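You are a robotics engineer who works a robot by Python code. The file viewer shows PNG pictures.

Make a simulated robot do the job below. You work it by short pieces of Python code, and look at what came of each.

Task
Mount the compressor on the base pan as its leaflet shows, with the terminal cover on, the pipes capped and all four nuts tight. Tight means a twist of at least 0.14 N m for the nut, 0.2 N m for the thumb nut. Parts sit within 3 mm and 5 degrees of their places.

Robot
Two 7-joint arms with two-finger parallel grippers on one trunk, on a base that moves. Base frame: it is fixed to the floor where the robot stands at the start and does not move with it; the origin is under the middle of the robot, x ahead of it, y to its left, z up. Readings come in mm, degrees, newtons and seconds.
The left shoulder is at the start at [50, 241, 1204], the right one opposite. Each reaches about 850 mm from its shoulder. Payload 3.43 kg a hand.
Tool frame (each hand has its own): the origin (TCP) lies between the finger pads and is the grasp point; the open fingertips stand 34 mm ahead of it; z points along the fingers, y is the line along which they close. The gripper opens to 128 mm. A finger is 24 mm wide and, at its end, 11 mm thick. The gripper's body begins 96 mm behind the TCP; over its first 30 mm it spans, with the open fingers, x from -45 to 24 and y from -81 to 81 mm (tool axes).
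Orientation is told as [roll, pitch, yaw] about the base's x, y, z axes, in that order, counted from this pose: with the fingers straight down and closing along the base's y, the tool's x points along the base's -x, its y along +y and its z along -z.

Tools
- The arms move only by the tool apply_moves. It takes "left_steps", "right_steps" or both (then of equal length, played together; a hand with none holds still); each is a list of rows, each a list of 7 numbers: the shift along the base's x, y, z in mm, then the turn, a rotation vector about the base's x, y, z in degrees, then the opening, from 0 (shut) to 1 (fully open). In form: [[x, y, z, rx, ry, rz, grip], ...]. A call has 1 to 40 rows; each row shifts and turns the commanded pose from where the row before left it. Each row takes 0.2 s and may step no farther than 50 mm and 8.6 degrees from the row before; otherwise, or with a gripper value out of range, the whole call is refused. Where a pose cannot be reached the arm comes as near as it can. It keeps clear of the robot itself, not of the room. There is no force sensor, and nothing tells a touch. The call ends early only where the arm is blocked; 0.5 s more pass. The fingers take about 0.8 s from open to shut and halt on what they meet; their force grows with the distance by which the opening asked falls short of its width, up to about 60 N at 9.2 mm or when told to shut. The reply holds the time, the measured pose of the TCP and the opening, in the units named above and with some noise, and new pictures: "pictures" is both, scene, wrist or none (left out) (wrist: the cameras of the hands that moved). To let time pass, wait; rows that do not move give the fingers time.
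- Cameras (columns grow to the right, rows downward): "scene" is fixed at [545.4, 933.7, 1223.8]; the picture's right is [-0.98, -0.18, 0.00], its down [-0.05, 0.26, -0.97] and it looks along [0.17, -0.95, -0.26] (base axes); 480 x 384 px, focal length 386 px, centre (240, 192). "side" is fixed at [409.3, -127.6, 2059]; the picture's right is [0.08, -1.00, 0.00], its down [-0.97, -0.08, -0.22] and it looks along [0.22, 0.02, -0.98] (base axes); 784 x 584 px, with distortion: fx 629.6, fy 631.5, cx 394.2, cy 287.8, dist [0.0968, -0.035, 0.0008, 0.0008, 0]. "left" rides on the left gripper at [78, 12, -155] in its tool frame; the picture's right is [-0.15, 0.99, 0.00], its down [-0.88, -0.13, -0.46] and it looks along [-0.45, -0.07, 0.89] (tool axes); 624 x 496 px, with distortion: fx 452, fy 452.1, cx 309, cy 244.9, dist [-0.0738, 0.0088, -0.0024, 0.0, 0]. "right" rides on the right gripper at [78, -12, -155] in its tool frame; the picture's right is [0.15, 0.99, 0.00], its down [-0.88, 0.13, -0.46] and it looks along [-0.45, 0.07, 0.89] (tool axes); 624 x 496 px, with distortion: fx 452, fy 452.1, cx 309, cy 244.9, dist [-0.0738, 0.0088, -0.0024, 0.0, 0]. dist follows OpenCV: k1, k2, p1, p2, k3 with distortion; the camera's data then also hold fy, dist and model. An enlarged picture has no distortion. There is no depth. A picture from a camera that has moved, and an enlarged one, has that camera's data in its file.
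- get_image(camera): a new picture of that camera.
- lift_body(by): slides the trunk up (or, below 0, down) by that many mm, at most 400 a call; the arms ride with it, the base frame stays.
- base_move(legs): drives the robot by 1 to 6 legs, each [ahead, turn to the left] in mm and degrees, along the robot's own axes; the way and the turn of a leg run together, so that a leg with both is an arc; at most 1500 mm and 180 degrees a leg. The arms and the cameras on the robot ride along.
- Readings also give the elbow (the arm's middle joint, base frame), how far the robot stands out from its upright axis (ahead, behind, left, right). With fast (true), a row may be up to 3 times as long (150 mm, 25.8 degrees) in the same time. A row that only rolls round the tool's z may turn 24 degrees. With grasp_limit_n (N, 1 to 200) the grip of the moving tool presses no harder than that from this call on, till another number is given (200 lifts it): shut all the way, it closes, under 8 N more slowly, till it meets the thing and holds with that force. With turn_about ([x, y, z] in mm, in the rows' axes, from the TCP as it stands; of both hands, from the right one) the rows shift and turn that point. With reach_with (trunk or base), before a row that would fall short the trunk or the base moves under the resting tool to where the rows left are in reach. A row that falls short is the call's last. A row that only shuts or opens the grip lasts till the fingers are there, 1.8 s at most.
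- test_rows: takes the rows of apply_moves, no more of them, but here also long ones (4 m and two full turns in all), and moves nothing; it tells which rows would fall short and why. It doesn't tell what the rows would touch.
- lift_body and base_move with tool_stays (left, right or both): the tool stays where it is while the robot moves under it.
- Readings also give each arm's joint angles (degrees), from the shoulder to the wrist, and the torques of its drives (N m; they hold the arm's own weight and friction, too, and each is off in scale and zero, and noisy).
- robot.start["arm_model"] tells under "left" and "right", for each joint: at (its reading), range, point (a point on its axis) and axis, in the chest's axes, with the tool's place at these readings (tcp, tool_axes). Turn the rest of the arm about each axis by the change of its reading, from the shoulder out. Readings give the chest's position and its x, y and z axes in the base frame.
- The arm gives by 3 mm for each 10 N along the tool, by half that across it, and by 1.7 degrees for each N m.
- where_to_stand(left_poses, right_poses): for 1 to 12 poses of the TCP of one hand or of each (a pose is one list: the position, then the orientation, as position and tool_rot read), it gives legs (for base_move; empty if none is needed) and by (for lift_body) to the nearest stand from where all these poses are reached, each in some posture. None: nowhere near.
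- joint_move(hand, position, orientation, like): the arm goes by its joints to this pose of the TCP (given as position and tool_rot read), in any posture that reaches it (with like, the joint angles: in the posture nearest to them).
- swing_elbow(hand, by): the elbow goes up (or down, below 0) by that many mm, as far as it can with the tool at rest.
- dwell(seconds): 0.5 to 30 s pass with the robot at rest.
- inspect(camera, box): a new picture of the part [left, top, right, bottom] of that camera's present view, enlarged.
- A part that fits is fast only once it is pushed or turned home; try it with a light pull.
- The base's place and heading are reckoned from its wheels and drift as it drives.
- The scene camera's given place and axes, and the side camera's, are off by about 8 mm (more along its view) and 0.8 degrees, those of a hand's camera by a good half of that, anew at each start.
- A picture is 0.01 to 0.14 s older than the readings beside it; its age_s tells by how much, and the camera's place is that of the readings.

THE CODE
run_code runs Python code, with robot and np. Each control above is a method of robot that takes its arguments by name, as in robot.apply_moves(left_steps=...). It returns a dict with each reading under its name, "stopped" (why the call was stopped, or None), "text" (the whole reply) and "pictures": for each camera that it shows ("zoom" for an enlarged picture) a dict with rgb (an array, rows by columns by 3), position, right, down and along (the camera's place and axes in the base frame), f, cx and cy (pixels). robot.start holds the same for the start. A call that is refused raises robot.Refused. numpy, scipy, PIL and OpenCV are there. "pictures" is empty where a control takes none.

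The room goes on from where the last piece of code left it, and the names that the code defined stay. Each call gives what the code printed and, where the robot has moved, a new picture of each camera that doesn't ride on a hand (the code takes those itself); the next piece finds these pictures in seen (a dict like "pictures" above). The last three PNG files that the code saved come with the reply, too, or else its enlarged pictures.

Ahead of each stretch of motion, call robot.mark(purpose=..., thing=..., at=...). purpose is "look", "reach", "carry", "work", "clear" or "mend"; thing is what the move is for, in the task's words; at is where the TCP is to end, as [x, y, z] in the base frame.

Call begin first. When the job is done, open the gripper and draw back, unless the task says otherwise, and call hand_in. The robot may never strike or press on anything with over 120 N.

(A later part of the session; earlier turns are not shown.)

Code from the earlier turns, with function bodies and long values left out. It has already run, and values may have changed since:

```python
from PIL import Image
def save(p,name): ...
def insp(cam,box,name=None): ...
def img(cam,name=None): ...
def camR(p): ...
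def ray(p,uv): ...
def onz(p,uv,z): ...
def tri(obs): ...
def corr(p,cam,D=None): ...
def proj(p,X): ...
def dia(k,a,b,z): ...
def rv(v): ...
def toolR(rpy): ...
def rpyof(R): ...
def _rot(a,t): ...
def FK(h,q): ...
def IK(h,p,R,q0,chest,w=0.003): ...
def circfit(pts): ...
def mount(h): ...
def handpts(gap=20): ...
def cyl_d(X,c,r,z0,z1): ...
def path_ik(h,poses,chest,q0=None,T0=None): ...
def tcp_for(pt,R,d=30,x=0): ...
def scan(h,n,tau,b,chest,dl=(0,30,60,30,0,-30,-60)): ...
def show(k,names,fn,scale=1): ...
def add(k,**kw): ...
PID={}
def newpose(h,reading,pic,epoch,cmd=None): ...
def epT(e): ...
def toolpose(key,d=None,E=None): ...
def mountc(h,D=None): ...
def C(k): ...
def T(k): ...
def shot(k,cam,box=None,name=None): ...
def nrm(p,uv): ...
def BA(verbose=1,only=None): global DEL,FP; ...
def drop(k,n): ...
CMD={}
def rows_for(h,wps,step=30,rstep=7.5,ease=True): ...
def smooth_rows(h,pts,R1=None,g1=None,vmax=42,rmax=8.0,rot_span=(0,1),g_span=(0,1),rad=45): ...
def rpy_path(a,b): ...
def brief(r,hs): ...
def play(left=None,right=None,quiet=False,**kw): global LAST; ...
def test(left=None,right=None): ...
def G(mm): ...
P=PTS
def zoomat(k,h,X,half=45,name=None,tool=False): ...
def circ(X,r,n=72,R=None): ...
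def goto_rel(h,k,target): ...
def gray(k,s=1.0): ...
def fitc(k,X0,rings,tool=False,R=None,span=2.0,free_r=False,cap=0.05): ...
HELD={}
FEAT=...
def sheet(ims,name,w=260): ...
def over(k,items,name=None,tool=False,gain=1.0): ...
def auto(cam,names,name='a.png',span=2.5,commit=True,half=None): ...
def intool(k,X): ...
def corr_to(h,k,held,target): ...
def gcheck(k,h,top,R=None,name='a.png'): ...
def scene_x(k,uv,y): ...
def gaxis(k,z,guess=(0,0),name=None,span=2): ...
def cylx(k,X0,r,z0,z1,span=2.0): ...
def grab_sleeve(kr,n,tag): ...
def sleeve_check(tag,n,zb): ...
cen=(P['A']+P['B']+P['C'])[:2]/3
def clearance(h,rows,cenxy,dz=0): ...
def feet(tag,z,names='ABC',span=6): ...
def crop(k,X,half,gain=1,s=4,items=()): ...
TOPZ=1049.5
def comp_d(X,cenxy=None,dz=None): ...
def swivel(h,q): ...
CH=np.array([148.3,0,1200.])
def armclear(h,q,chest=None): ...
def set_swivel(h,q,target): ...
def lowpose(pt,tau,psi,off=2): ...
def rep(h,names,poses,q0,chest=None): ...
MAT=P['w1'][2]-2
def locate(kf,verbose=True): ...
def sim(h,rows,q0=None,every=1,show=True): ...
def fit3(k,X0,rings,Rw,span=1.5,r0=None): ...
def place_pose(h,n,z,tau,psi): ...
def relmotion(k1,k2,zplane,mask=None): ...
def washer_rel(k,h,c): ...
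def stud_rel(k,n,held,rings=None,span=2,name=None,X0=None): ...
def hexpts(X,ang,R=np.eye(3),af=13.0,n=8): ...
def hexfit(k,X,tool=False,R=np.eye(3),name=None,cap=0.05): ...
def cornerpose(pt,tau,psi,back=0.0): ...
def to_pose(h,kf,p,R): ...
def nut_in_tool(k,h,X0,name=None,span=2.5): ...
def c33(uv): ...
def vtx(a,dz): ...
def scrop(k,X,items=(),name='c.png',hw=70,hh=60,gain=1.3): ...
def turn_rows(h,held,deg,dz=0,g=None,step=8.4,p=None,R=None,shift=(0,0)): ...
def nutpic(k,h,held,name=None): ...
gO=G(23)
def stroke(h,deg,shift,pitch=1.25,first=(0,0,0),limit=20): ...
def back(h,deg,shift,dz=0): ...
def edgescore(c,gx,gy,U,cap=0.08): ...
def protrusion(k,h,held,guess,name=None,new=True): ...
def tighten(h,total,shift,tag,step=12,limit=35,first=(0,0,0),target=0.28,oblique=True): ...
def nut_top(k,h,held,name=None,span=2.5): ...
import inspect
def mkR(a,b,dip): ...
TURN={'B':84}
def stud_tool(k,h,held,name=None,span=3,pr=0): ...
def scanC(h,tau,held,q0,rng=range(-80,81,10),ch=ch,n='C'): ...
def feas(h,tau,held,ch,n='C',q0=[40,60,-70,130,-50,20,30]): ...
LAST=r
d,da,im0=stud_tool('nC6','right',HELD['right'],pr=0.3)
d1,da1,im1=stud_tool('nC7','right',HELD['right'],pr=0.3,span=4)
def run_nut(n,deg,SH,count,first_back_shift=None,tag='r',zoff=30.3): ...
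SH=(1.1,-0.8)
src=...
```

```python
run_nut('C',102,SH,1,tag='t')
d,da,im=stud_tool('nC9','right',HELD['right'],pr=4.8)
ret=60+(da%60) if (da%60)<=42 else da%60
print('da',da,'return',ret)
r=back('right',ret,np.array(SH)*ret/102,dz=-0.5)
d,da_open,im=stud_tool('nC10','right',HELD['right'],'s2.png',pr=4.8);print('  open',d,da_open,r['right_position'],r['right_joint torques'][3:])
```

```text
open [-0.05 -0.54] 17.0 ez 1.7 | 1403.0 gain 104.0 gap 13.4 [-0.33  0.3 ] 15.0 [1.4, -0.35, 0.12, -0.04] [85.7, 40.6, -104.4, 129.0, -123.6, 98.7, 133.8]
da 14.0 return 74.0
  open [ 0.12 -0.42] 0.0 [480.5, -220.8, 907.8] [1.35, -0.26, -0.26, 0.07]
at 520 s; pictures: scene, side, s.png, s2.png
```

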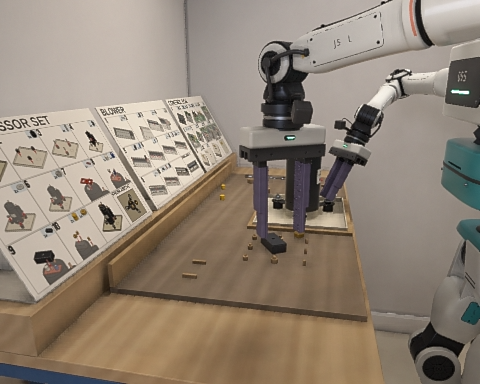

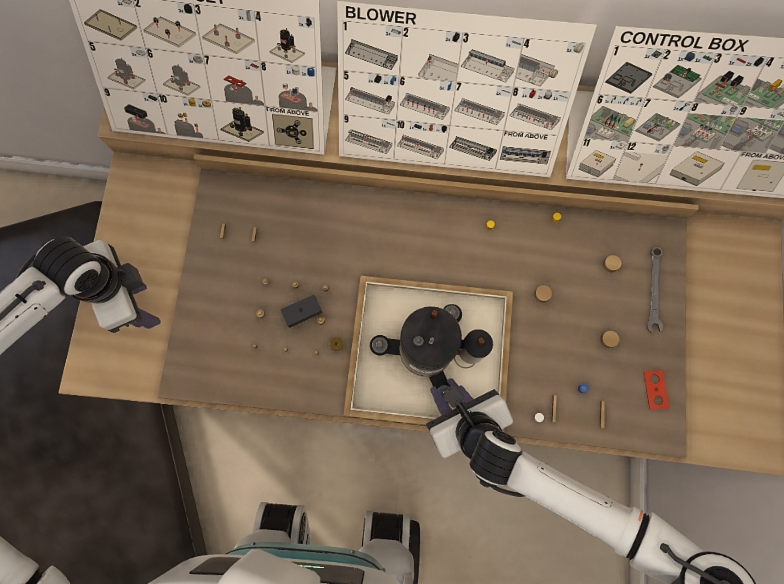

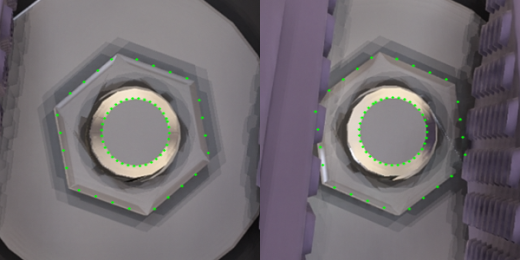

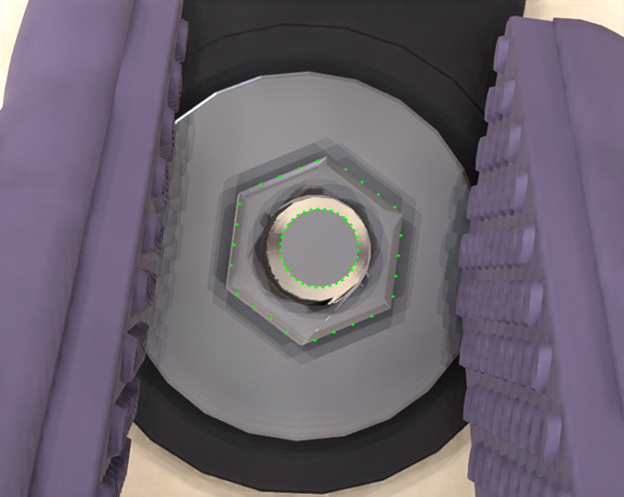

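```python
dn=tighten('right',72,np.array(SH)*.7,'C',step=12,first=(0,-0.2,-1.0),target=0.27);print(dn)
d,da,im=stud_tool('nC11','right',HELD['right'],'s.png',pr=5);print(d,da,LAST['right_position'])
scrop('scC',P['C'],name='c.png');
```

```text
grip 12.2 [7.9, -1.4, 5.36, 1.25, -0.04, -0.23, -0.09]
12 gap 12.2 tq [1.49, -0.24, -0.22, -0.02] yaw -161.2 -161.3
24 gap 12.2 tq [0.88, -0.6, 0.14, 0.06] yaw -173.1 -173.3
36 gap 12.2 tq [0.93, -0.82, 0.3, 0.07] yaw 174.9 174.7
48 gap 12.2 tq [0.99, -0.66, 0.32, 0.07] yaw 162.9 162.7
60 gap 12.3 tq [0.51, -0.77, 0.53, 0.13] yaw 151.2 150.7
72 gap 12.5 tq [0.81, -0.47, 0.34, 0.18] yaw 138.9 138.7
None
[-0.47  0.21] 3.0 [481.2, -213.3, 906.0]
at 528 s; pictures: scene, side, s.png, c.png
```

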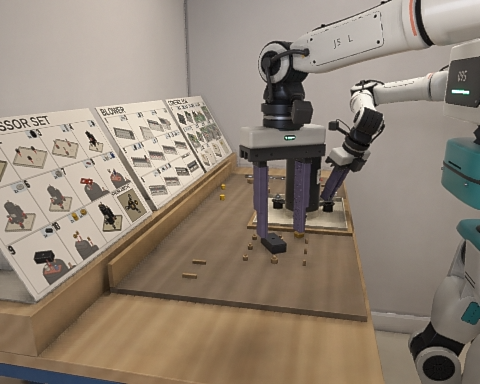

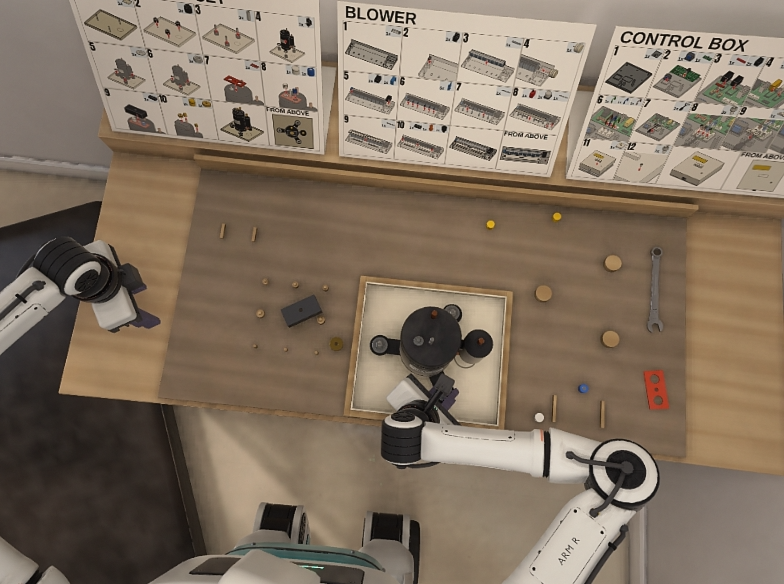

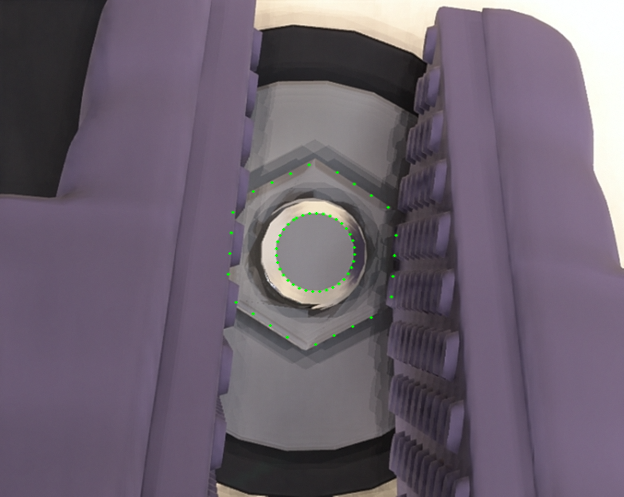

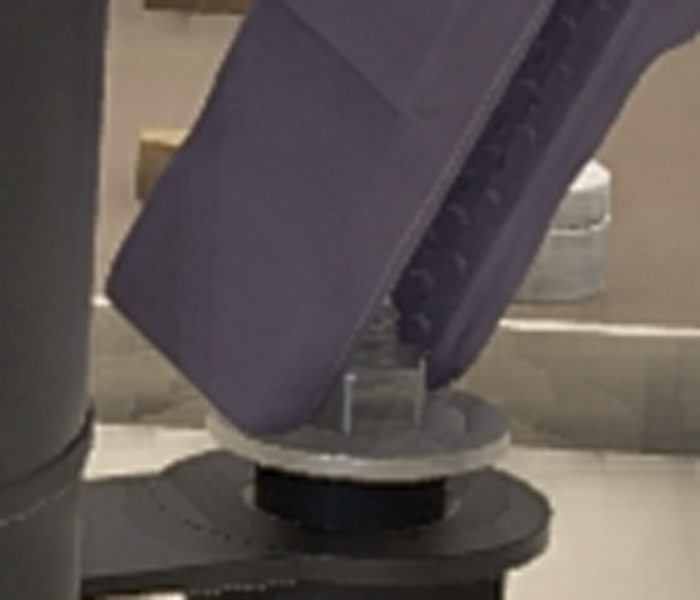

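```python
rows=turn_rows('right',HELD['right'],-8,g=0,step=4)
q,o=sim('right',rows);test(right=rows)
if o[:,2].min()>5:
    r=play(right=rows)
    d,da,im=stud_tool('nC12','right',HELD['right'],'s.png',pr=5);print(d,da,LAST['right_position'])
```

```text
ik err max 0.0 
 arm [82 78] 
 hand [8 3] 
 end q [  80.   40. -101.  126. -125.  102.  137.] swivel 1
right_steps every row is in reach
at 531 s; pictures: scene, side
```

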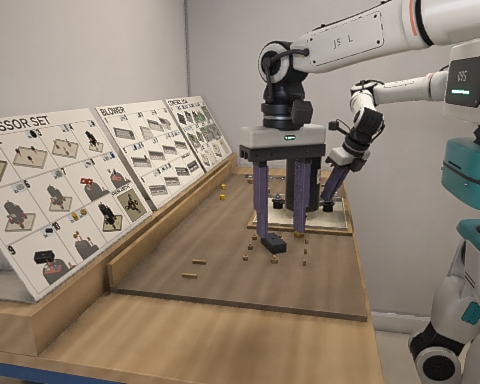

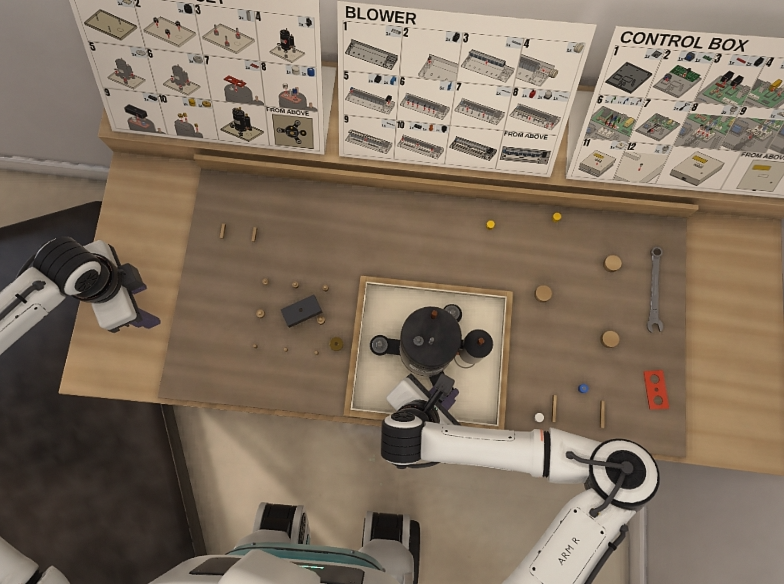

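```python
r=back('right',63,np.array(SH)*63/102,dz=0)
d,da_open,im=stud_tool('nC13','right',HELD['right'],pr=5);print('  open',d,da_open,r['right_position'],r['right_joint torques'][3:])
dn=tighten('right',32,np.array(SH)*.3,'C',step=8,first=(*(d*0.5),0) if np.linalg.norm(d)>0.8 else (0,0,0),target=0.27);print(dn)
d,da,im=stud_tool('nC14','right',HELD['right'],'s.png',pr=5);print(d,da,LAST['right_position'])
```

```text
open [-0.49 -0.3 ] 0.0 [480.4, -219.0, 906.6] [1.74, -0.31, -0.25, -0.06]
grip 12.2 [8.09, -0.22, 5.3, 1.27, -0.21, -0.28, -0.09]
8 gap 12.2 tq [1.16, -0.09, -0.05, 0.31] yaw -165.7 -166.3
8
[-1.05 -0.54] 7.0 [481.0, -218.4, 906.3]
at 535 s; pictures: scene, side, s.png
```

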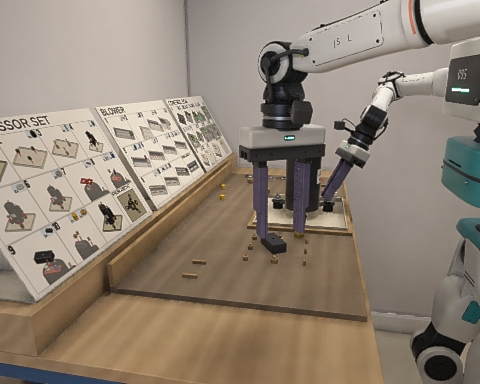

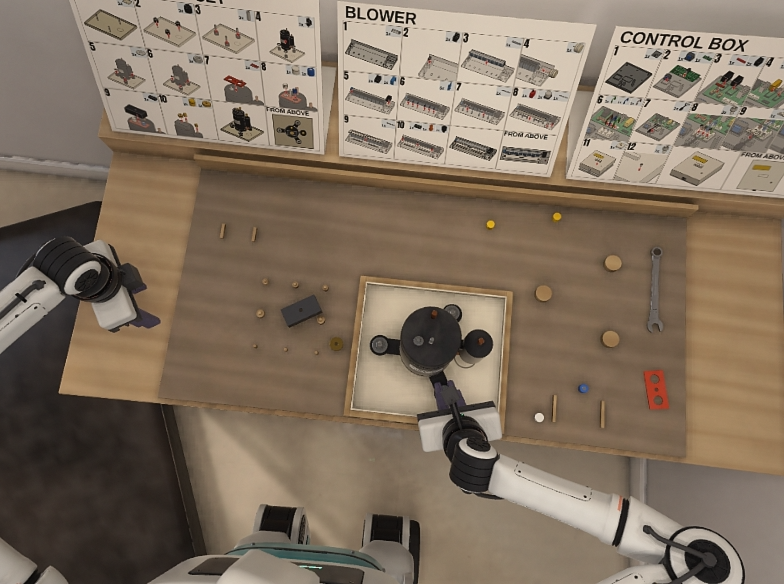

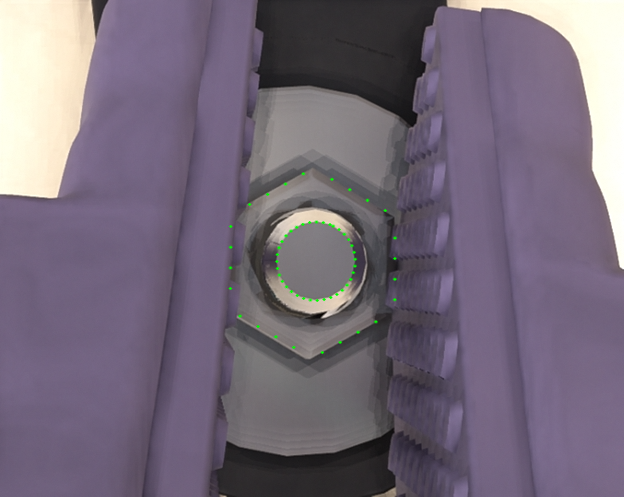

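```python
r=play(right=turn_rows('right',HELD['right'],-6,g=0))
d,da,im=stud_tool('nC15','right',HELD['right'],'s.png',pr=5);print(d,da,LAST['right_position'])
zoomat('gs','side',P['gask'],49,'g.png')
zoomat('gs2','scene',P['cstud2'],32,'t.png');
```

```text
right t 536.0 pos [481.3, -217.5, 906.2] cmd [ 478.6 -219.4  901.5] rot [-0.1, 28.2, -171.7] gap 12.7 
   q [85.6, 63.8, -110.0, 138.3, -138.0, 67.7, 78.1] tq [7.59, 0.23, 4.35, 1.88, 0.27, 0.44, 0.3] elb [290.8, -509.9, 1195.4] chest z 1213.1
[-1.73 -0.59] 12.0 [481.3, -217.5, 906.2]
at 536 s; pictures: scene, side, s.png, g.png, t.png
```

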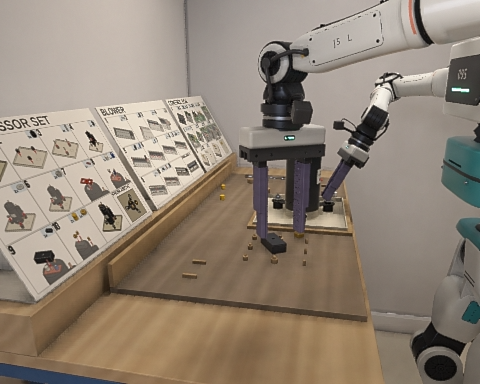

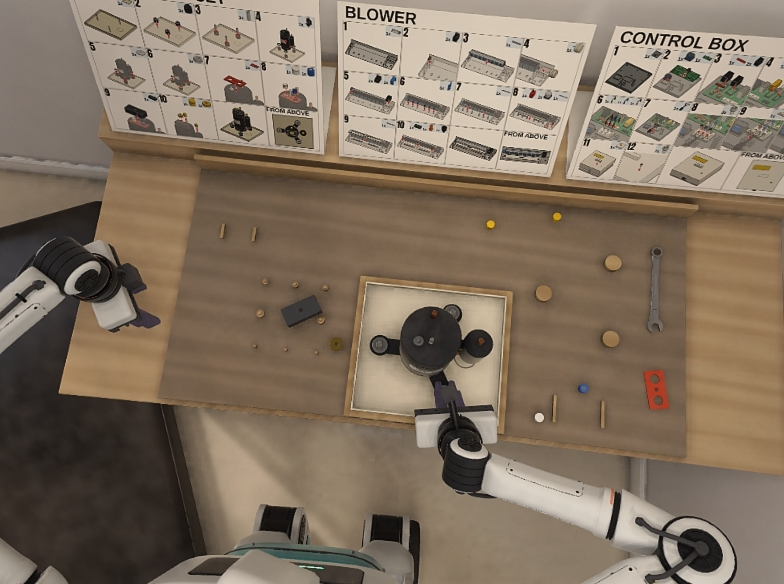

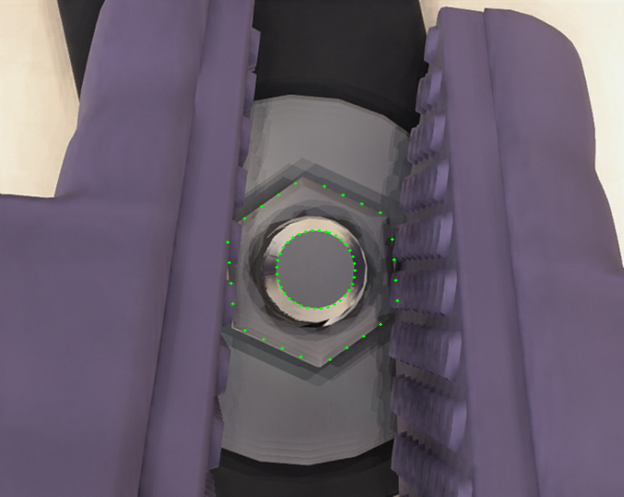

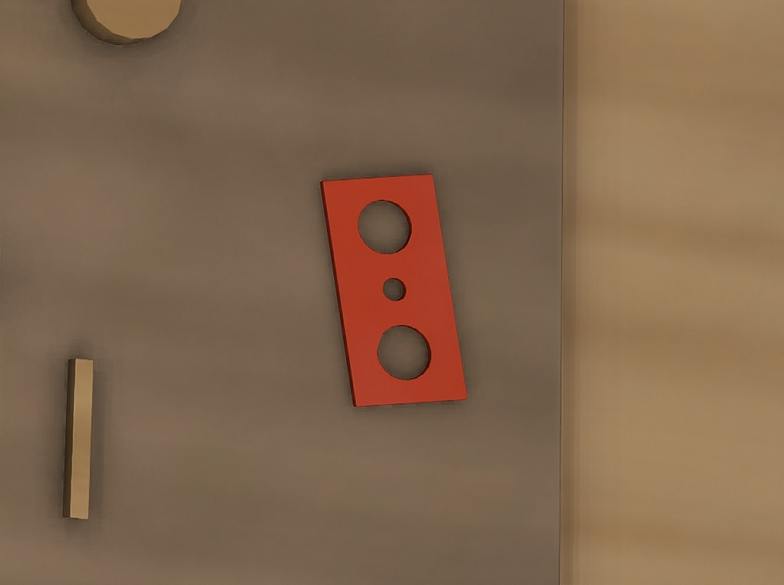

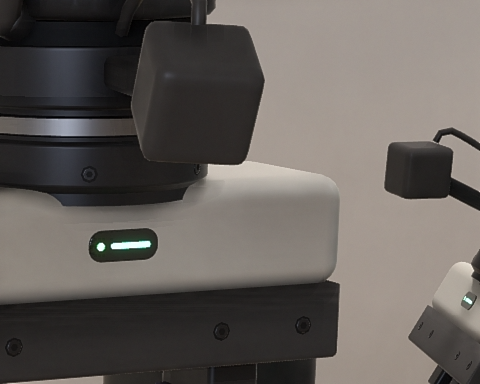

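```python
shot('lf1','side',[205,50,325,140],'a.png')
shot('lf2','side',[112,85,222,167],'b.png')
shot('lf3','scene',[20,165,150,269],'c.png');
```

```text
at 536 s; pictures: a.png, b.png, c.png
```

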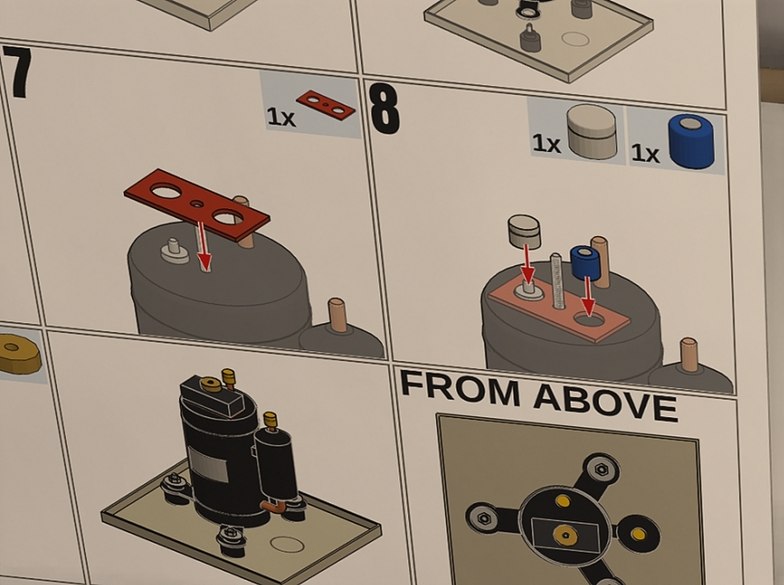

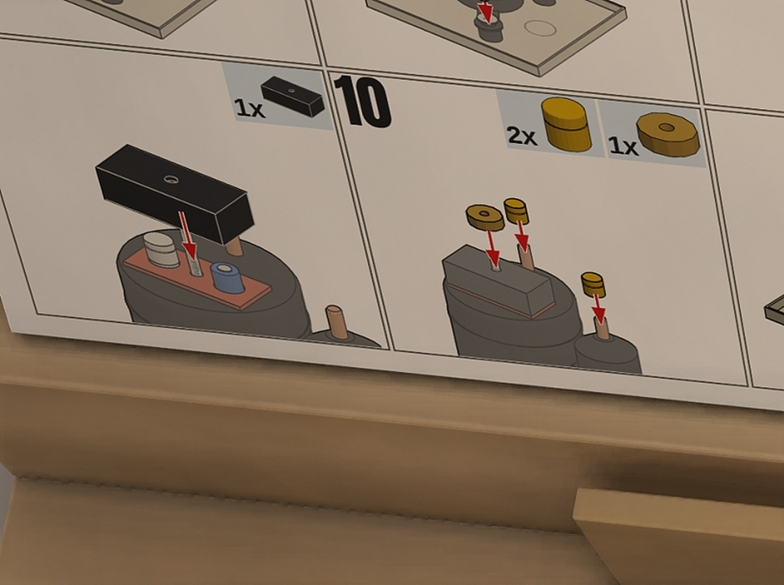

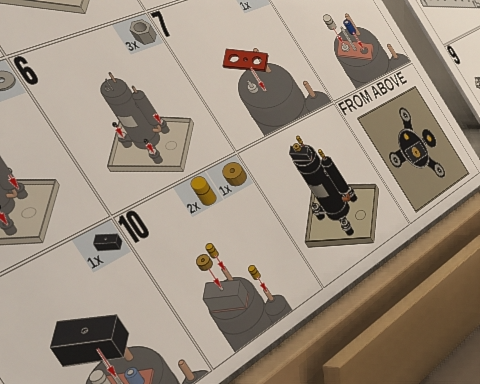

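```python
c=C('gs');zg=835.0
cs=[onz(c,uv,zg) for uv in[(323.5,181),(432,175),(467,399),(356,405)]]
h1=onz(c,(384.5,227),zg);h0=onz(c,(394.5,289.3),zg);h2=onz(c,(404,352),zg)
print(np.array(cs),h1,h0,h2)
print([np.linalg.norm(cs[i]-cs[i-1]) for i in range(4)],np.degrees(np.arctan2(*(h1-h2)[1::-1])),np.linalg.norm(h1-h2),np.linalg.norm(onz(c,(358,227),zg)-onz(c,(411,227),zg)),np.linalg.norm(onz(c,(383,289),zg)-onz(c,(406,289),zg)))
print(FEAT.get('gask'),FEAT.get('cstud2'),FEAT.get('term2'),FEAT.get('tbase2'),FEAT.get('pipe12'),FEAT.get('white'),FEAT.get('blue'),FEAT.get('y1'),FEAT.get('thumb'),FEAT.get('covH'))
print(LAST['right_position'],CMD['right']['p'],TOPZ)
```

```text
[[ 562.59 -596.58  835.  ]
 [ 567.34 -631.57  835.  ]
 [ 496.74 -641.81  835.  ]
 [ 492.02 -606.48  835.  ]] [ 549.35 -616.09  835.  ] [ 529.66 -619.1   835.  ] [ 509.98 -621.93  835.  ]
[np.float64(71.2558102954352), np.float64(35.30229579850118), np.float64(71.33079119847724), np.float64(35.647323918994)] 8.431243355810658 39.799033796481275 17.08555931199367 7.3880679551906825
[(0, 3.7)] [(0, 2.1)] [(0, 2)] [(0, 7.5)] [(0, 3.7)] [(0, 8.4)] [(0, 8), (0, 4)] [(0, 7.6)] [(0, 3.5)] [(0, 3.6)]
[481.3, -217.5, 906.2] [ 478.55 -219.45  901.5 ] 1049.5
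at 536 s; pictures: none, as the robot has not moved
```

```python
CMD['right']['p']=np.array([480.3,-218.9,906.3])
P['gask']=np.array([529.7,-619.1,835.0]);FX=56
RG=toolR([0,0,-171.6]);pG=np.array([*P['gask'][:2],MAT+34+0.3])
p=CMD['right']['p']
rr=smooth_rows('right',[p+[-14,-4,42],[455,-400,975],pG+[-FX,0,35]],RG,g1=G(50),rot_span=(0.2,0.9),g_span=(0.3,0.8))
g0=CMD['right']['g'];CMD['right']['g']=gO
rr=smooth_rows('right',[p+[-14,-4,42],[455,-400,975],pG+[-FX,0,35]],RG,g1=G(50),rot_span=(0.2,0.9),g_span=(0.3,0.8));CMD['right']['g']=g0
q,o=sim('right',rr);test(right=rr)
ch2=np.array([CH[0]+FX,CH[1],1213.])
qq=q
for pp,RR in[(pG,RG),(pG+[0,100,260],toolR([0,0,-130])),(np.array([553.3,-175.2,1135]),toolR([0,0,-90])),(np.array([553.3,-175.2,1083.5]),toolR([0,0,-90]))]:
    qq,e=IK('right',pp,RR,qq,ch2,w=0.02);print(qq.round(),round(e,1),(FK('right',qq)[2]+ch2)[3].round())
```

```text
ik err max 11.4 
 arm [132 143 162 183 195 210 223 234 249 266 283 300 317] 
 hand [ 20  33  51  60  81 111 137 158 184 211 237 260 280] 
 end q [ 77.  84. -90.  74. -88.  77. -18.] swivel 9
right_steps every row is in reach
[ 73.  82. -92.  72. -86.  72. -19.] 0.0 [ 253. -546. 1194.]
[ 122.   81. -100.   90.  -85.  112.  -41.] 0.0 [ 253. -545. 1247.]
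[116.  42. -93. 106. -67.  99. -25.] 0.0 [ 412. -435. 1319.]
[111.  44. -96. 110. -73.  93. -24.] 0.0 [ 415. -441. 1297.]
at 536 s; pictures: scene, side
```

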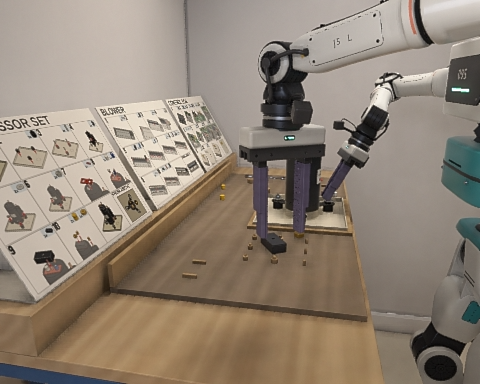

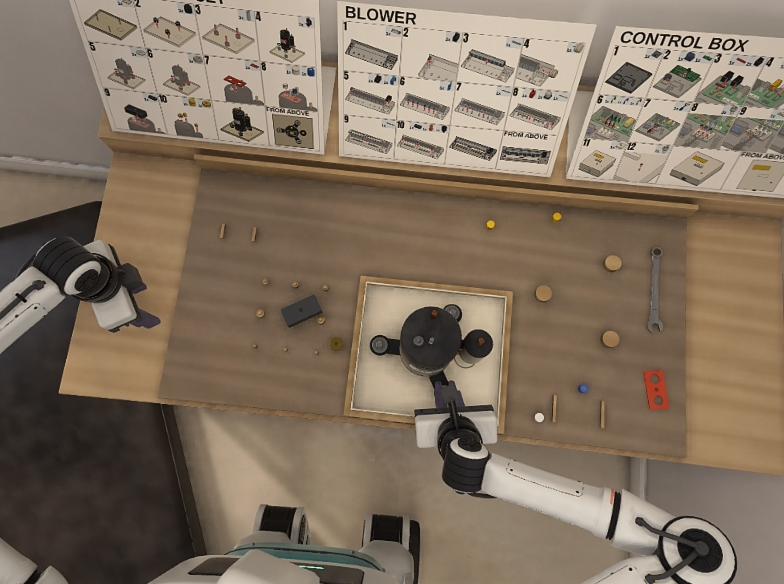

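```python
robot.mark(purpose='clear',thing='nut',at=[472.,-235.,950.])
play(right=[[0,0,0,0,0,0,gO]],quiet=True)
p=CMD['right']['p']
rr=smooth_rows('right',[p+[-6,-8,42],[465,-400,975],pG+[-FX,0,35]],RG,g1=G(50),rot_span=(0.1,0.85),g_span=(0.3,0.8))
q,o=sim('right',rr);test(right=rr)
robot.mark(purpose='reach',thing='gasket',at=[float(x) for x in pG])
r=play(right=rr);p0=np.array(r['right_position'])
r=robot.base_move(legs=[[FX,0]]);LAST=r;print(r['text'])
```

```text
ik err max 0.0 
 arm [130 144 158 171 184 200 214 227 243 261 279 300 317] 
 hand [ 17  29  44  54  77 108 128 152 180 209 235 260 280] 
 end q [  92.   83. -107.   74.  -85.   76.  -19.] swivel 12
right_steps every row is in reach
right t 541.0 pos [473.3, -617.4, 900.2] cmd [ 473.7 -619.1  900.3] rot [0.1, -0.1, -171.3] gap 50.0 
   q [85.8, 84.2, -98.4, 74.8, -87.2, 77.8, -18.3] tq [8.0, 1.14, 6.31, -0.33, -0.08, -0.05, 0.04] elb [188.2, -552.3, 1199.8] chest z 1205.5
time: 542.3
left_position: [642.5, 322.8, 1003.5]
left_tool_rot: [-0.3, 0.1, -59.9]
left_finger_gap: 56.2
left_joint angles: [118.0, 49.5, -124.7, 89.5, 108.5, -78.2, -27.4]
left_joint torques: [12.33, -2.84, 6.39, -1.81, 0.13, -0.07, -0.12]
left_elbow: [387.9, 465.5, 1294.8]
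right_position: [528.8, -617.9, 899.4]
right_tool_rot: [0.1, -0.1, -171.3]
right_finger_gap: 50.0
right_joint angles: [85.8, 84.1, -98.4, 74.5, -87.2, 77.7, -18.4]
right_joint torques: [7.47, 0.44, 6.34, -0.71, 0.01, 0.07, -0.03]
right_elbow: [241.4, -549.4, 1201.2]
trunk travel left (down, up): [-377.0, 25.0]
robot x, y, heading: [142.6, -1.3, 0.1]
stands out: [571.0, 280.0, 539.0, 685.0]
chest position: [141.9, -0.5, 1204.7]
chest axes: [[1.0, 0.0005, -0.0006], [-0.0005, 1.0, 0.0], [0.0006, 0.0, 1.0]]
at 542 s; pictures: scene, side
```

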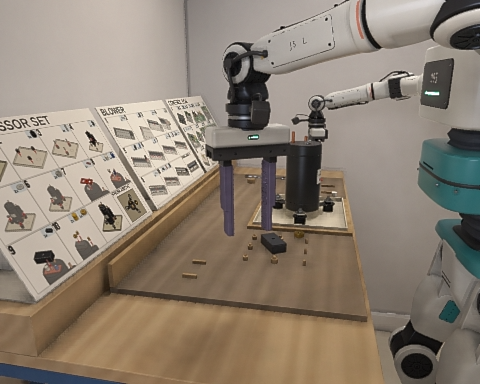

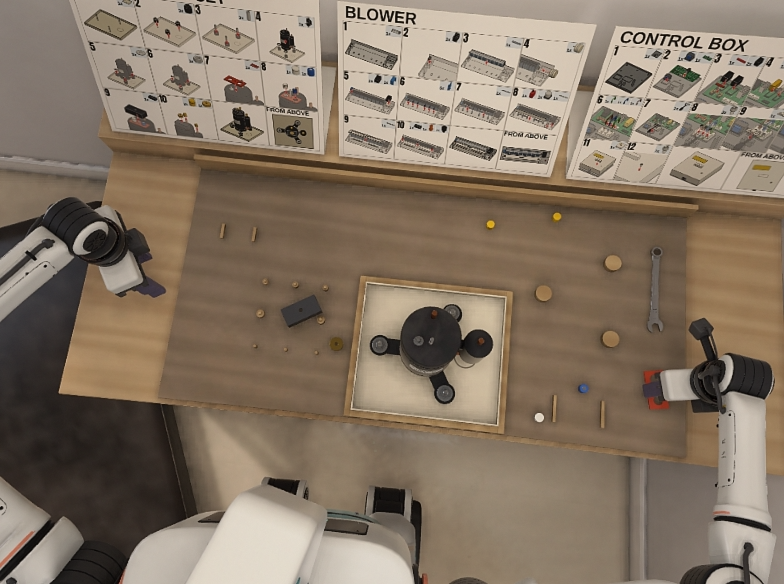

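```python
CH[0]=142.2;CH[1]=-0.7
CMD['right']['p']=np.array([529.1,-618.0,899.8]);CMD['left']['p']=np.array([642.7,322.3,1004.])
zoomat('g0','right',P['gask'],85)
ax=np.array([np.cos(np.radians(8.4)),np.sin(np.radians(8.4)),0])
X0=fitc('g0',P['gask'],[(0,3.7)],span=3,cap=0.1)
X1=fitc('g0',X0+20*ax,[(0,8.5)],span=2,cap=0.1,free_r=True);X2=fitc('g0',X0-20*ax,[(0,8.5)],span=2,cap=0.1,free_r=True)
print(X0,X1,X2,np.degrees(np.arctan2(*(X1[0]-X2[0])[1::-1])),np.linalg.norm(X1[0]-X2[0]))
over('g0',[circ(X0,3.7),circ(X1[0],8.5+X1[1]),circ(X2[0],8.5+X2[1])],'a.png')
print(toolpose(PID['g0'])[0])
zoomat('ts','side',P['cstud2']+[0,-25,-25],49)
items=[circ(P['cstud2'],2.1),circ(P['pipe12'],4.2),circ(P['pipe22'],4.2),circ(P['term2'],2),circ(P['tbase2'],7.5),circ(np.array([*cen[:2],TOPZ]),50)]
over('ts',items,'b.png',gain=1.5)
zoomat('tc','scene',P['cstud2']+[15,0,-22],20)
im=over('tc',items,gain=1.5);Image.fromarray(im).resize((960,768),Image.BICUBIC).save('c.png')
```

```text
[ 531.43 -618.68  835.  ] (array([ 551.14, -615.79,  835.  ]), np.float64(0.06249999999999998), np.float64(0.979803986203873)) (array([ 511.82, -621.63,  835.  ]), np.float64(-0.020833333333333336), np.float64(0.9708433034647302)) 8.452637572088138 39.752698692550894
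[ 529.03 -617.94  899.19]
at 542 s; pictures: a.png, b.png, c.png
```

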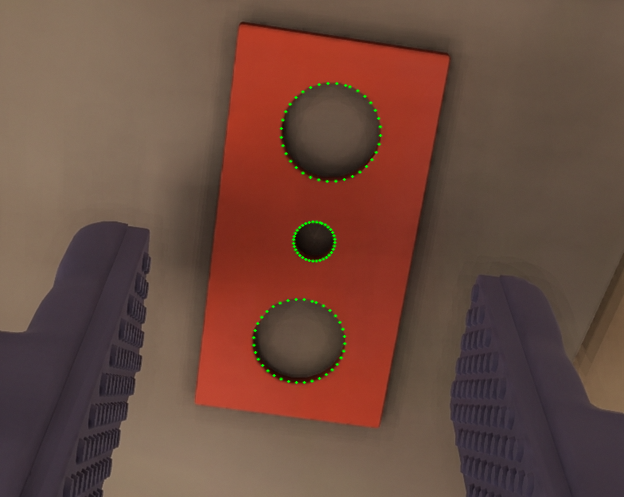

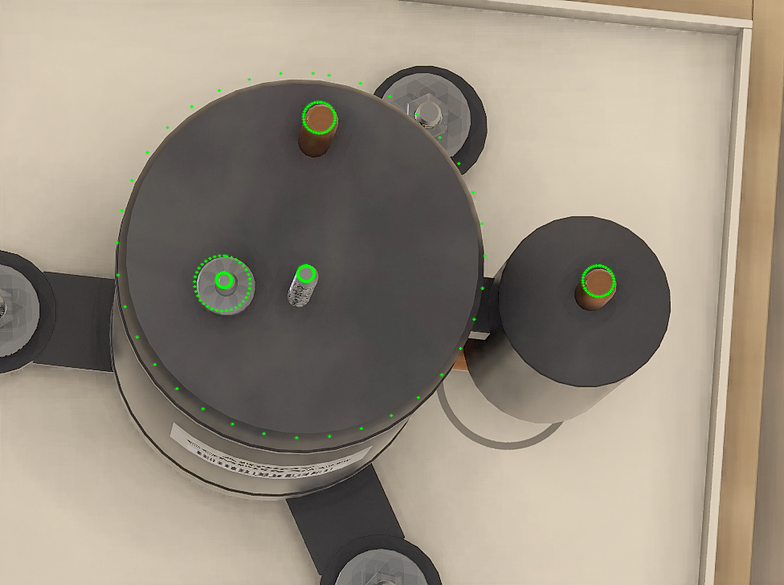

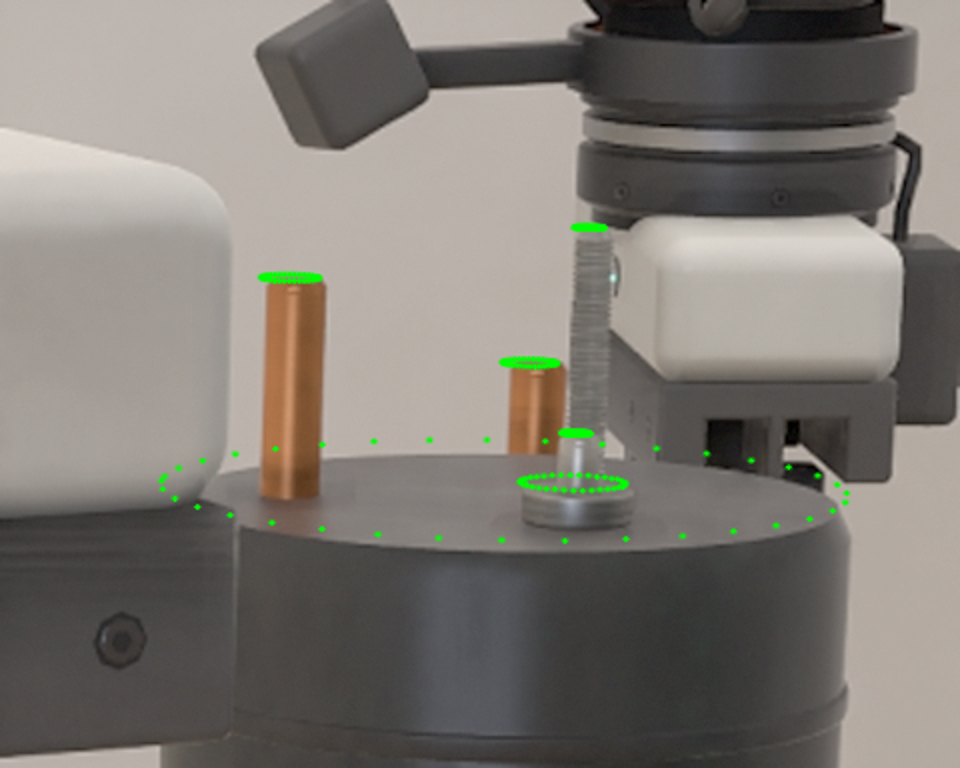

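```python
P['gask']=X0.copy();pa=toolpose(PID['g0'])[0]
tg=CMD['right']['p']+np.r_[(X0-pa)[:2],0];tg[2]=865.3
r=play(right=rows_for('right',[(tg+[0,0,8],None,G(45),16),(tg,None,G(44),5)]))
r=play(right=[[0]*7],grasp_limit_n=14)
zoomat('g1','right',P['gask'],95)
X0=fitc('g1',P['gask'],[(0,3.7)],span=3,cap=0.1);p_,R_=toolpose(PID['g1']);print(R_.T@(X0-p_),p_)
over('g1',[circ(X0,3.7)],'a.png');
```

```text
right t 544.1 pos [530.3, -618.6, 865.8] cmd [ 531.5 -618.7  865.3] rot [0.0, -0.1, -171.3] gap 44.2 
   q [81.4, 81.8, -100.0, 71.6, -85.3, 72.3, -19.4] tq [7.56, 2.04, 5.28, -0.87, 0.0, 0.11, -0.05] elb [256.3, -545.5, 1193.2] chest z 1204.7
right t 545.1 pos [530.1, -618.5, 865.9] cmd [ 531.5 -618.7  865.3] rot [0.0, 0.0, -171.3] gap 35.9 
   q [81.4, 81.9, -99.9, 71.7, -85.2, 72.2, -19.4] tq [6.99, 1.83, 4.99, -0.55, 0.04, -0.02, 0.01] elb [256.3, -545.5, 1193.2] chest z 1204.7
[ 0.33 -0.12 31.04] [ 530.32 -618.7   866.04]
at 545 s; pictures: scene, side, a.png
```

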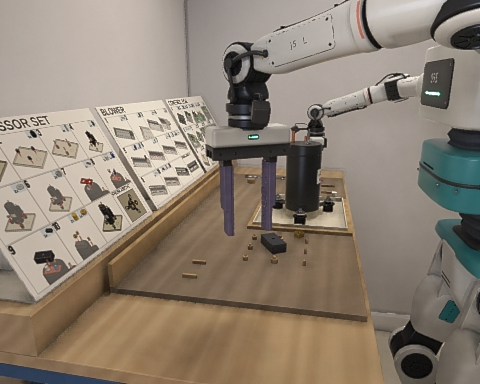

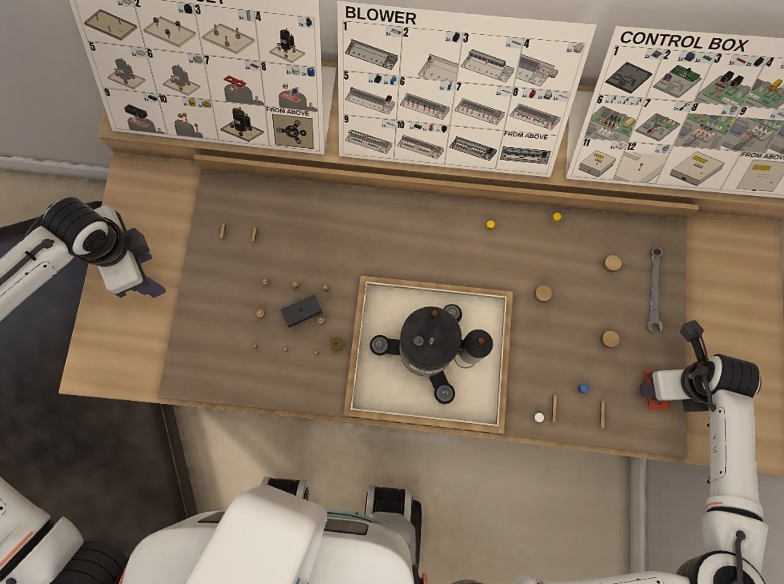

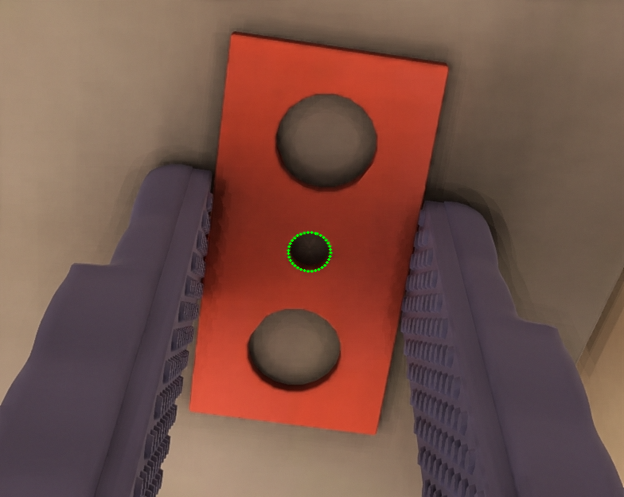

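```python
def gask_fit(k,z0,x0=0.3,verbose=True):
    Rw=np.diag([1.,-1,-1])
    H0=fitc(k,[x0,0,z0],[(0,3.7)],tool=True,R=Rw,span=2,cap=0.1)
    H1=fitc(k,H0+[20,0,0],[(0,8.5)],tool=True,R=Rw,span=1.5,cap=0.1,free_r=True);H2=fitc(k,H0-[20,0,0],[(0,8.5)],tool=True,R=Rw,span=1.5,cap=0.1,free_r=True)
    if verbose: print(z0,H0,H1[0],H2[0],'r',8.5+H1[1],8.5+H2[1],'spacing %.2f'%np.linalg.norm(H1[0]-H2[0]),'ang %.2f'%np.degrees(np.arctan2(*(H1[0]-H2[0])[1::-1])))
    return H0,H1[0],H2[0]
for z0 in(31,32.5): gask_fit('g1',z0,0.3-(z0-31)*.42)
c=T('g1')
for z0 in(31,32.5):
    cs=[onz(c,uv,z0) for uv in[(231.5,33.5),(447,66),(376.5,434.5),(191,411.5)]];print(np.round(cs,1),[round(np.linalg.norm(cs[i]-cs[i-1]),2) for i in range(4)])
zoomat('g1b','right',np.array([-20,0,31.]),42,tool=True)
Rw=np.diag([1.,-1,-1]);H0,H1,H2=gask_fit('g1',31,verbose=False)
over('g1b',[circ(H2,8.5,R=Rw),circ(H2+[0,0,3],8.5,R=Rw)],'a.png',tool=True,gain=1.5);
```

```text
31 [ 0.35 -0.12 31.  ] [20.3  -0.03 31.  ] [-19.5   -0.12  31.  ] r 8.546875 8.46875 spacing 39.80 ang 0.13
32.5 [-0.28 -0.06 32.5 ] [19.82  0.04 32.5 ] [-20.29  -0.06  32.5 ] r 8.609375 8.53125 spacing 40.12 ang 0.15
[[ 36.3 -17.6  31. ]
 [ 36.1  17.6  31. ]
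 [-35.3  17.8  31. ]
 [-35.3 -17.6  31. ]] [np.float64(71.53), np.float64(35.25), np.float64(71.37), np.float64(35.39)]
[[ 35.9 -17.7  32.5]
 [ 35.7  17.8  32.5]
 [-36.2  18.   32.5]
 [-36.2 -17.7  32.5]] [np.float64(72.1), np.float64(35.53), np.float64(71.93), np.float64(35.67)]
at 545 s; pictures: a.png
```

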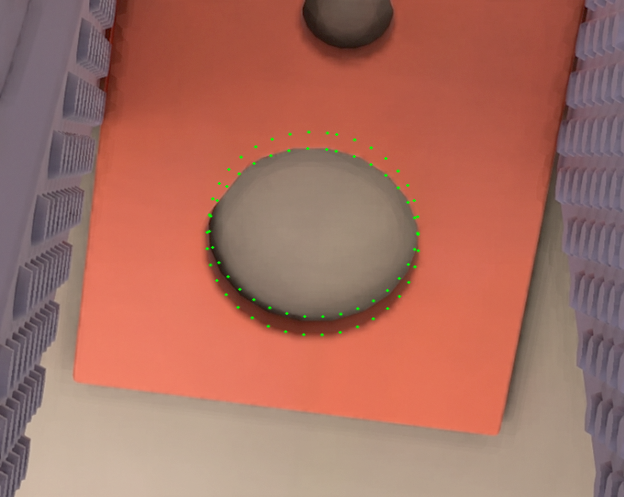

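```python
HG=np.array([0.05,-0.09,31.7]);TOPZ=1048.2
RT=toolR([0,0,-91.4]);pT=np.array([*P['cstud2'][:2],1087.6+9+3])-RT@HG
p=CMD['right']['p']
rr=smooth_rows('right',[p+[0,10,110],[540,-400,1135],pT+[0,-40,12],pT],RT,rot_span=(0.12,0.85),rad=90)
q,o=sim('right',rr);test(right=rr)
robot.mark(purpose='carry',thing='gasket',at=[float(x) for x in pT+[0,0,-48]])
r=play(right=rr)
zoomat('g2','right',HG,95,tool=True,name='a.png');gask_fit('g2',31.7,0);
```

```text
ik err max 0.0 
 arm [302 306 309 310 307 302 294 288 286 284 282 278 269 257 249 242 236 227] 
 hand [269 267 259 248 235 221 208 189 162 134 109  88  64  50  49  33  15   9] 
 end q [108.  42. -82. 105. -71. 105. -21.] swivel -2
right_steps every row is in reach
right t 549.2 pos [553.3, -176.1, 1131.2] cmd [ 553.4 -175.3 1131.3] rot [0.2, -0.2, -91.1] gap 35.9 
   q [112.3, 42.0, -87.5, 105.5, -69.3, 102.1, -22.8] tq [11.61, -1.34, 6.2, -2.33, 0.07, -0.1, -0.08] elb [417.4, -432.7, 1298.3] chest z 1204.0
31.7 [ 0.25  0.03 31.7 ] [20.51 -0.   31.7 ] [-19.18  -0.23  31.7 ] r 8.190625 8.06875 spacing 39.68 ang 0.32
at 549 s; pictures: scene, side, a.png
```

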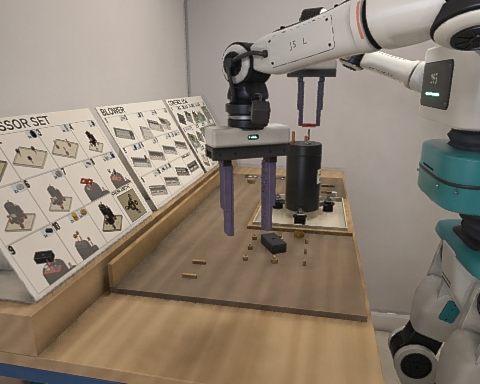

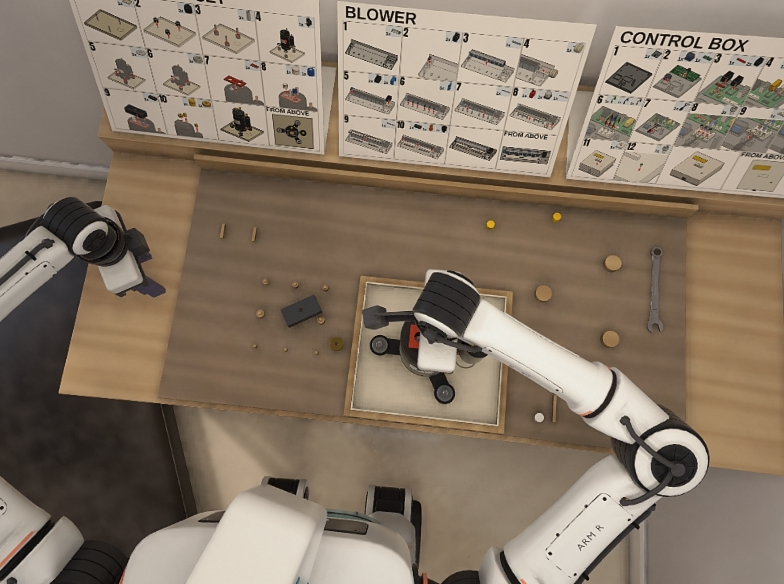

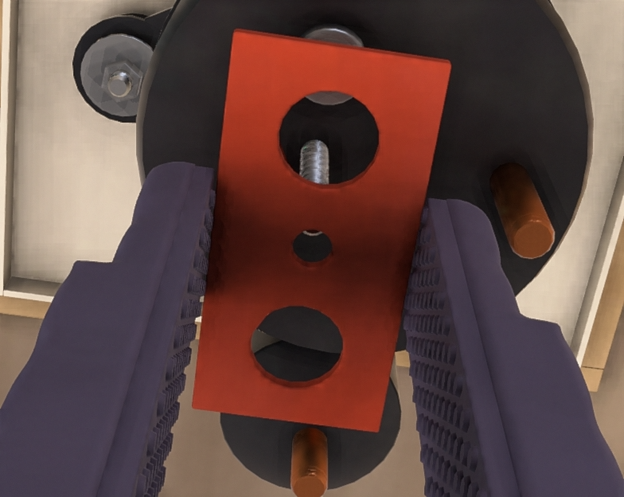

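```python
zoomat('g3','right',np.array([10,0,45.]),48,tool=True)
zoomat('g4','right',P['pipe12'],42)
Xp=fitc('g4',P['pipe12']+[0,0,-.6],[(0,3.7)],span=2,cap=0.1);print('pipe1',Xp-P['pipe12'])
Xs=fitc('g3',np.array([*P['cstud2'][:2],TOPZ]),[(0,3,20,160)],span=2,cap=0.1);print('stud base',Xs-P['cstud2'])
Xd=fitc('g3',P['tbase2']+[0,0,-.8],[(0,7.5,50,130),(0,7.5,230,310)],span=2,cap=0.1);print('disc',Xd-P['tbase2'])
p_,R_=toolpose(PID['g3']);w=p_+R_@np.array([0.2,0,31.7]);print('held',w,'stud',P['cstud2'])
st=[circ(np.array([*Xs[:2],z]),3) for z in(TOPZ,1060,1086.6)]+[circ(np.array([*Xs[:2],1087.6]),2.1),circ(Xd,7.5)]
over('g3',st,'a.png',gain=1.5)
zoomat('tc2','scene',P['cstud2']+[0,0,5],16)
im=over('tc2',[circ(P['cstud2'],2.1)]+[np.array([p_+R_@np.array([x,y,z]) for x in(-36,36) for y in(-18,18) for z in(31.7,34.7)])],gain=1.5);Image.fromarray(im).resize((960,768),Image.BICUBIC).save('c.png')
```

```text
pipe1 [-0.02 -1.19 -0.6 ]
stud base [  0.05  -0.52 -39.69]
disc [ 0.25 -1.55 -0.8 ]
held [ 553.41 -175.89 1098.75] stud [ 553.31 -175.21 1087.89]
at 549 s; pictures: a.png, c.png
```

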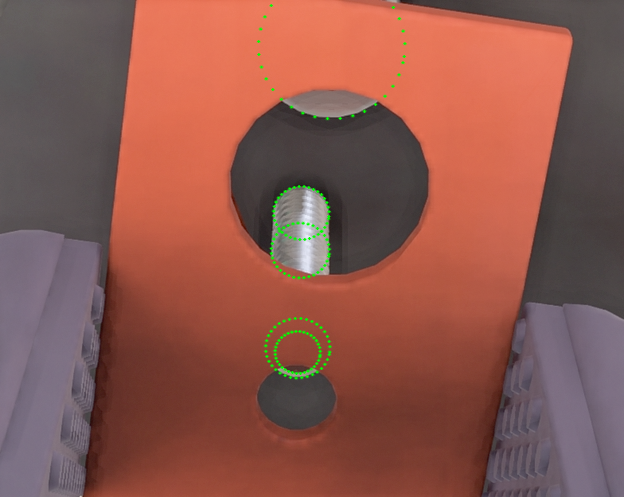

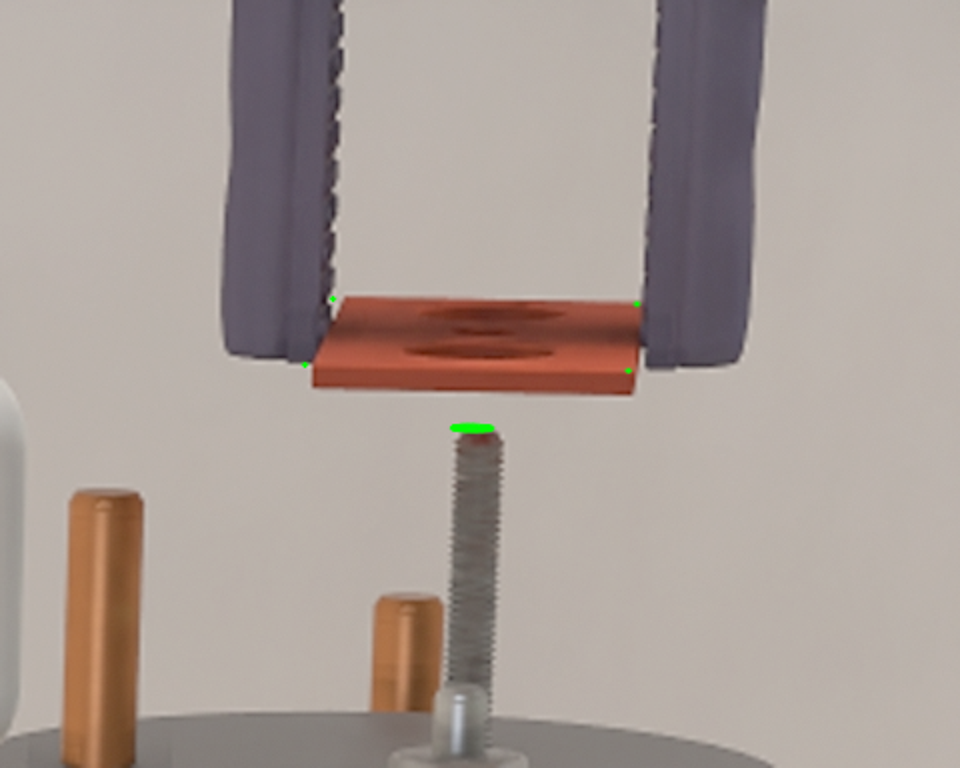

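```python
r=play(right=[[0,0.15,-4,0,0,0,0],[0,0,-3,0,0,0,0]])
def gview(k):
    zoomat(k,'right',np.array([10,0,40.]),48,tool=True)
    p_,R_=toolpose(PID[k]);w=p_+R_@np.array([0.2,0,31.7])
    Xs=fitc(k,np.array([*w[:2],TOPZ]),[(0,3,20,160)],span=2,cap=0.1);print('stud base - held',Xs-w)
    st=[circ(np.array([*Xs[:2],z]),3) for z in(TOPZ,1086.6)]+[circ(np.array([*Xs[:2],1087.6]),2.1)]
    over(k,st,'a.png',gain=1.5)
    zoomat('tc2','scene',P['cstud2']+[0,0,-8],16)
    im=over('tc2',[],gain=1.5);Image.fromarray(im).resize((960,768),Image.BICUBIC).save('c.png')
gview('g5')
```

```text
right t 550.4 pos [552.7, -175.9, 1125.1] cmd [ 553.4 -175.1 1124.3] rot [0.2, -0.2, -91.0] gap 35.9 
   q [111.6, 42.2, -87.8, 106.1, -69.9, 101.5, -22.8] tq [12.38, -1.0, 6.13, -2.1, 0.05, 0.02, -0.01] elb [416.9, -435.2, 1294.3] chest z 1204.0
stud base - held [ -0.31   0.66 -44.39]
at 550 s; pictures: scene, side, a.png, c.png
```

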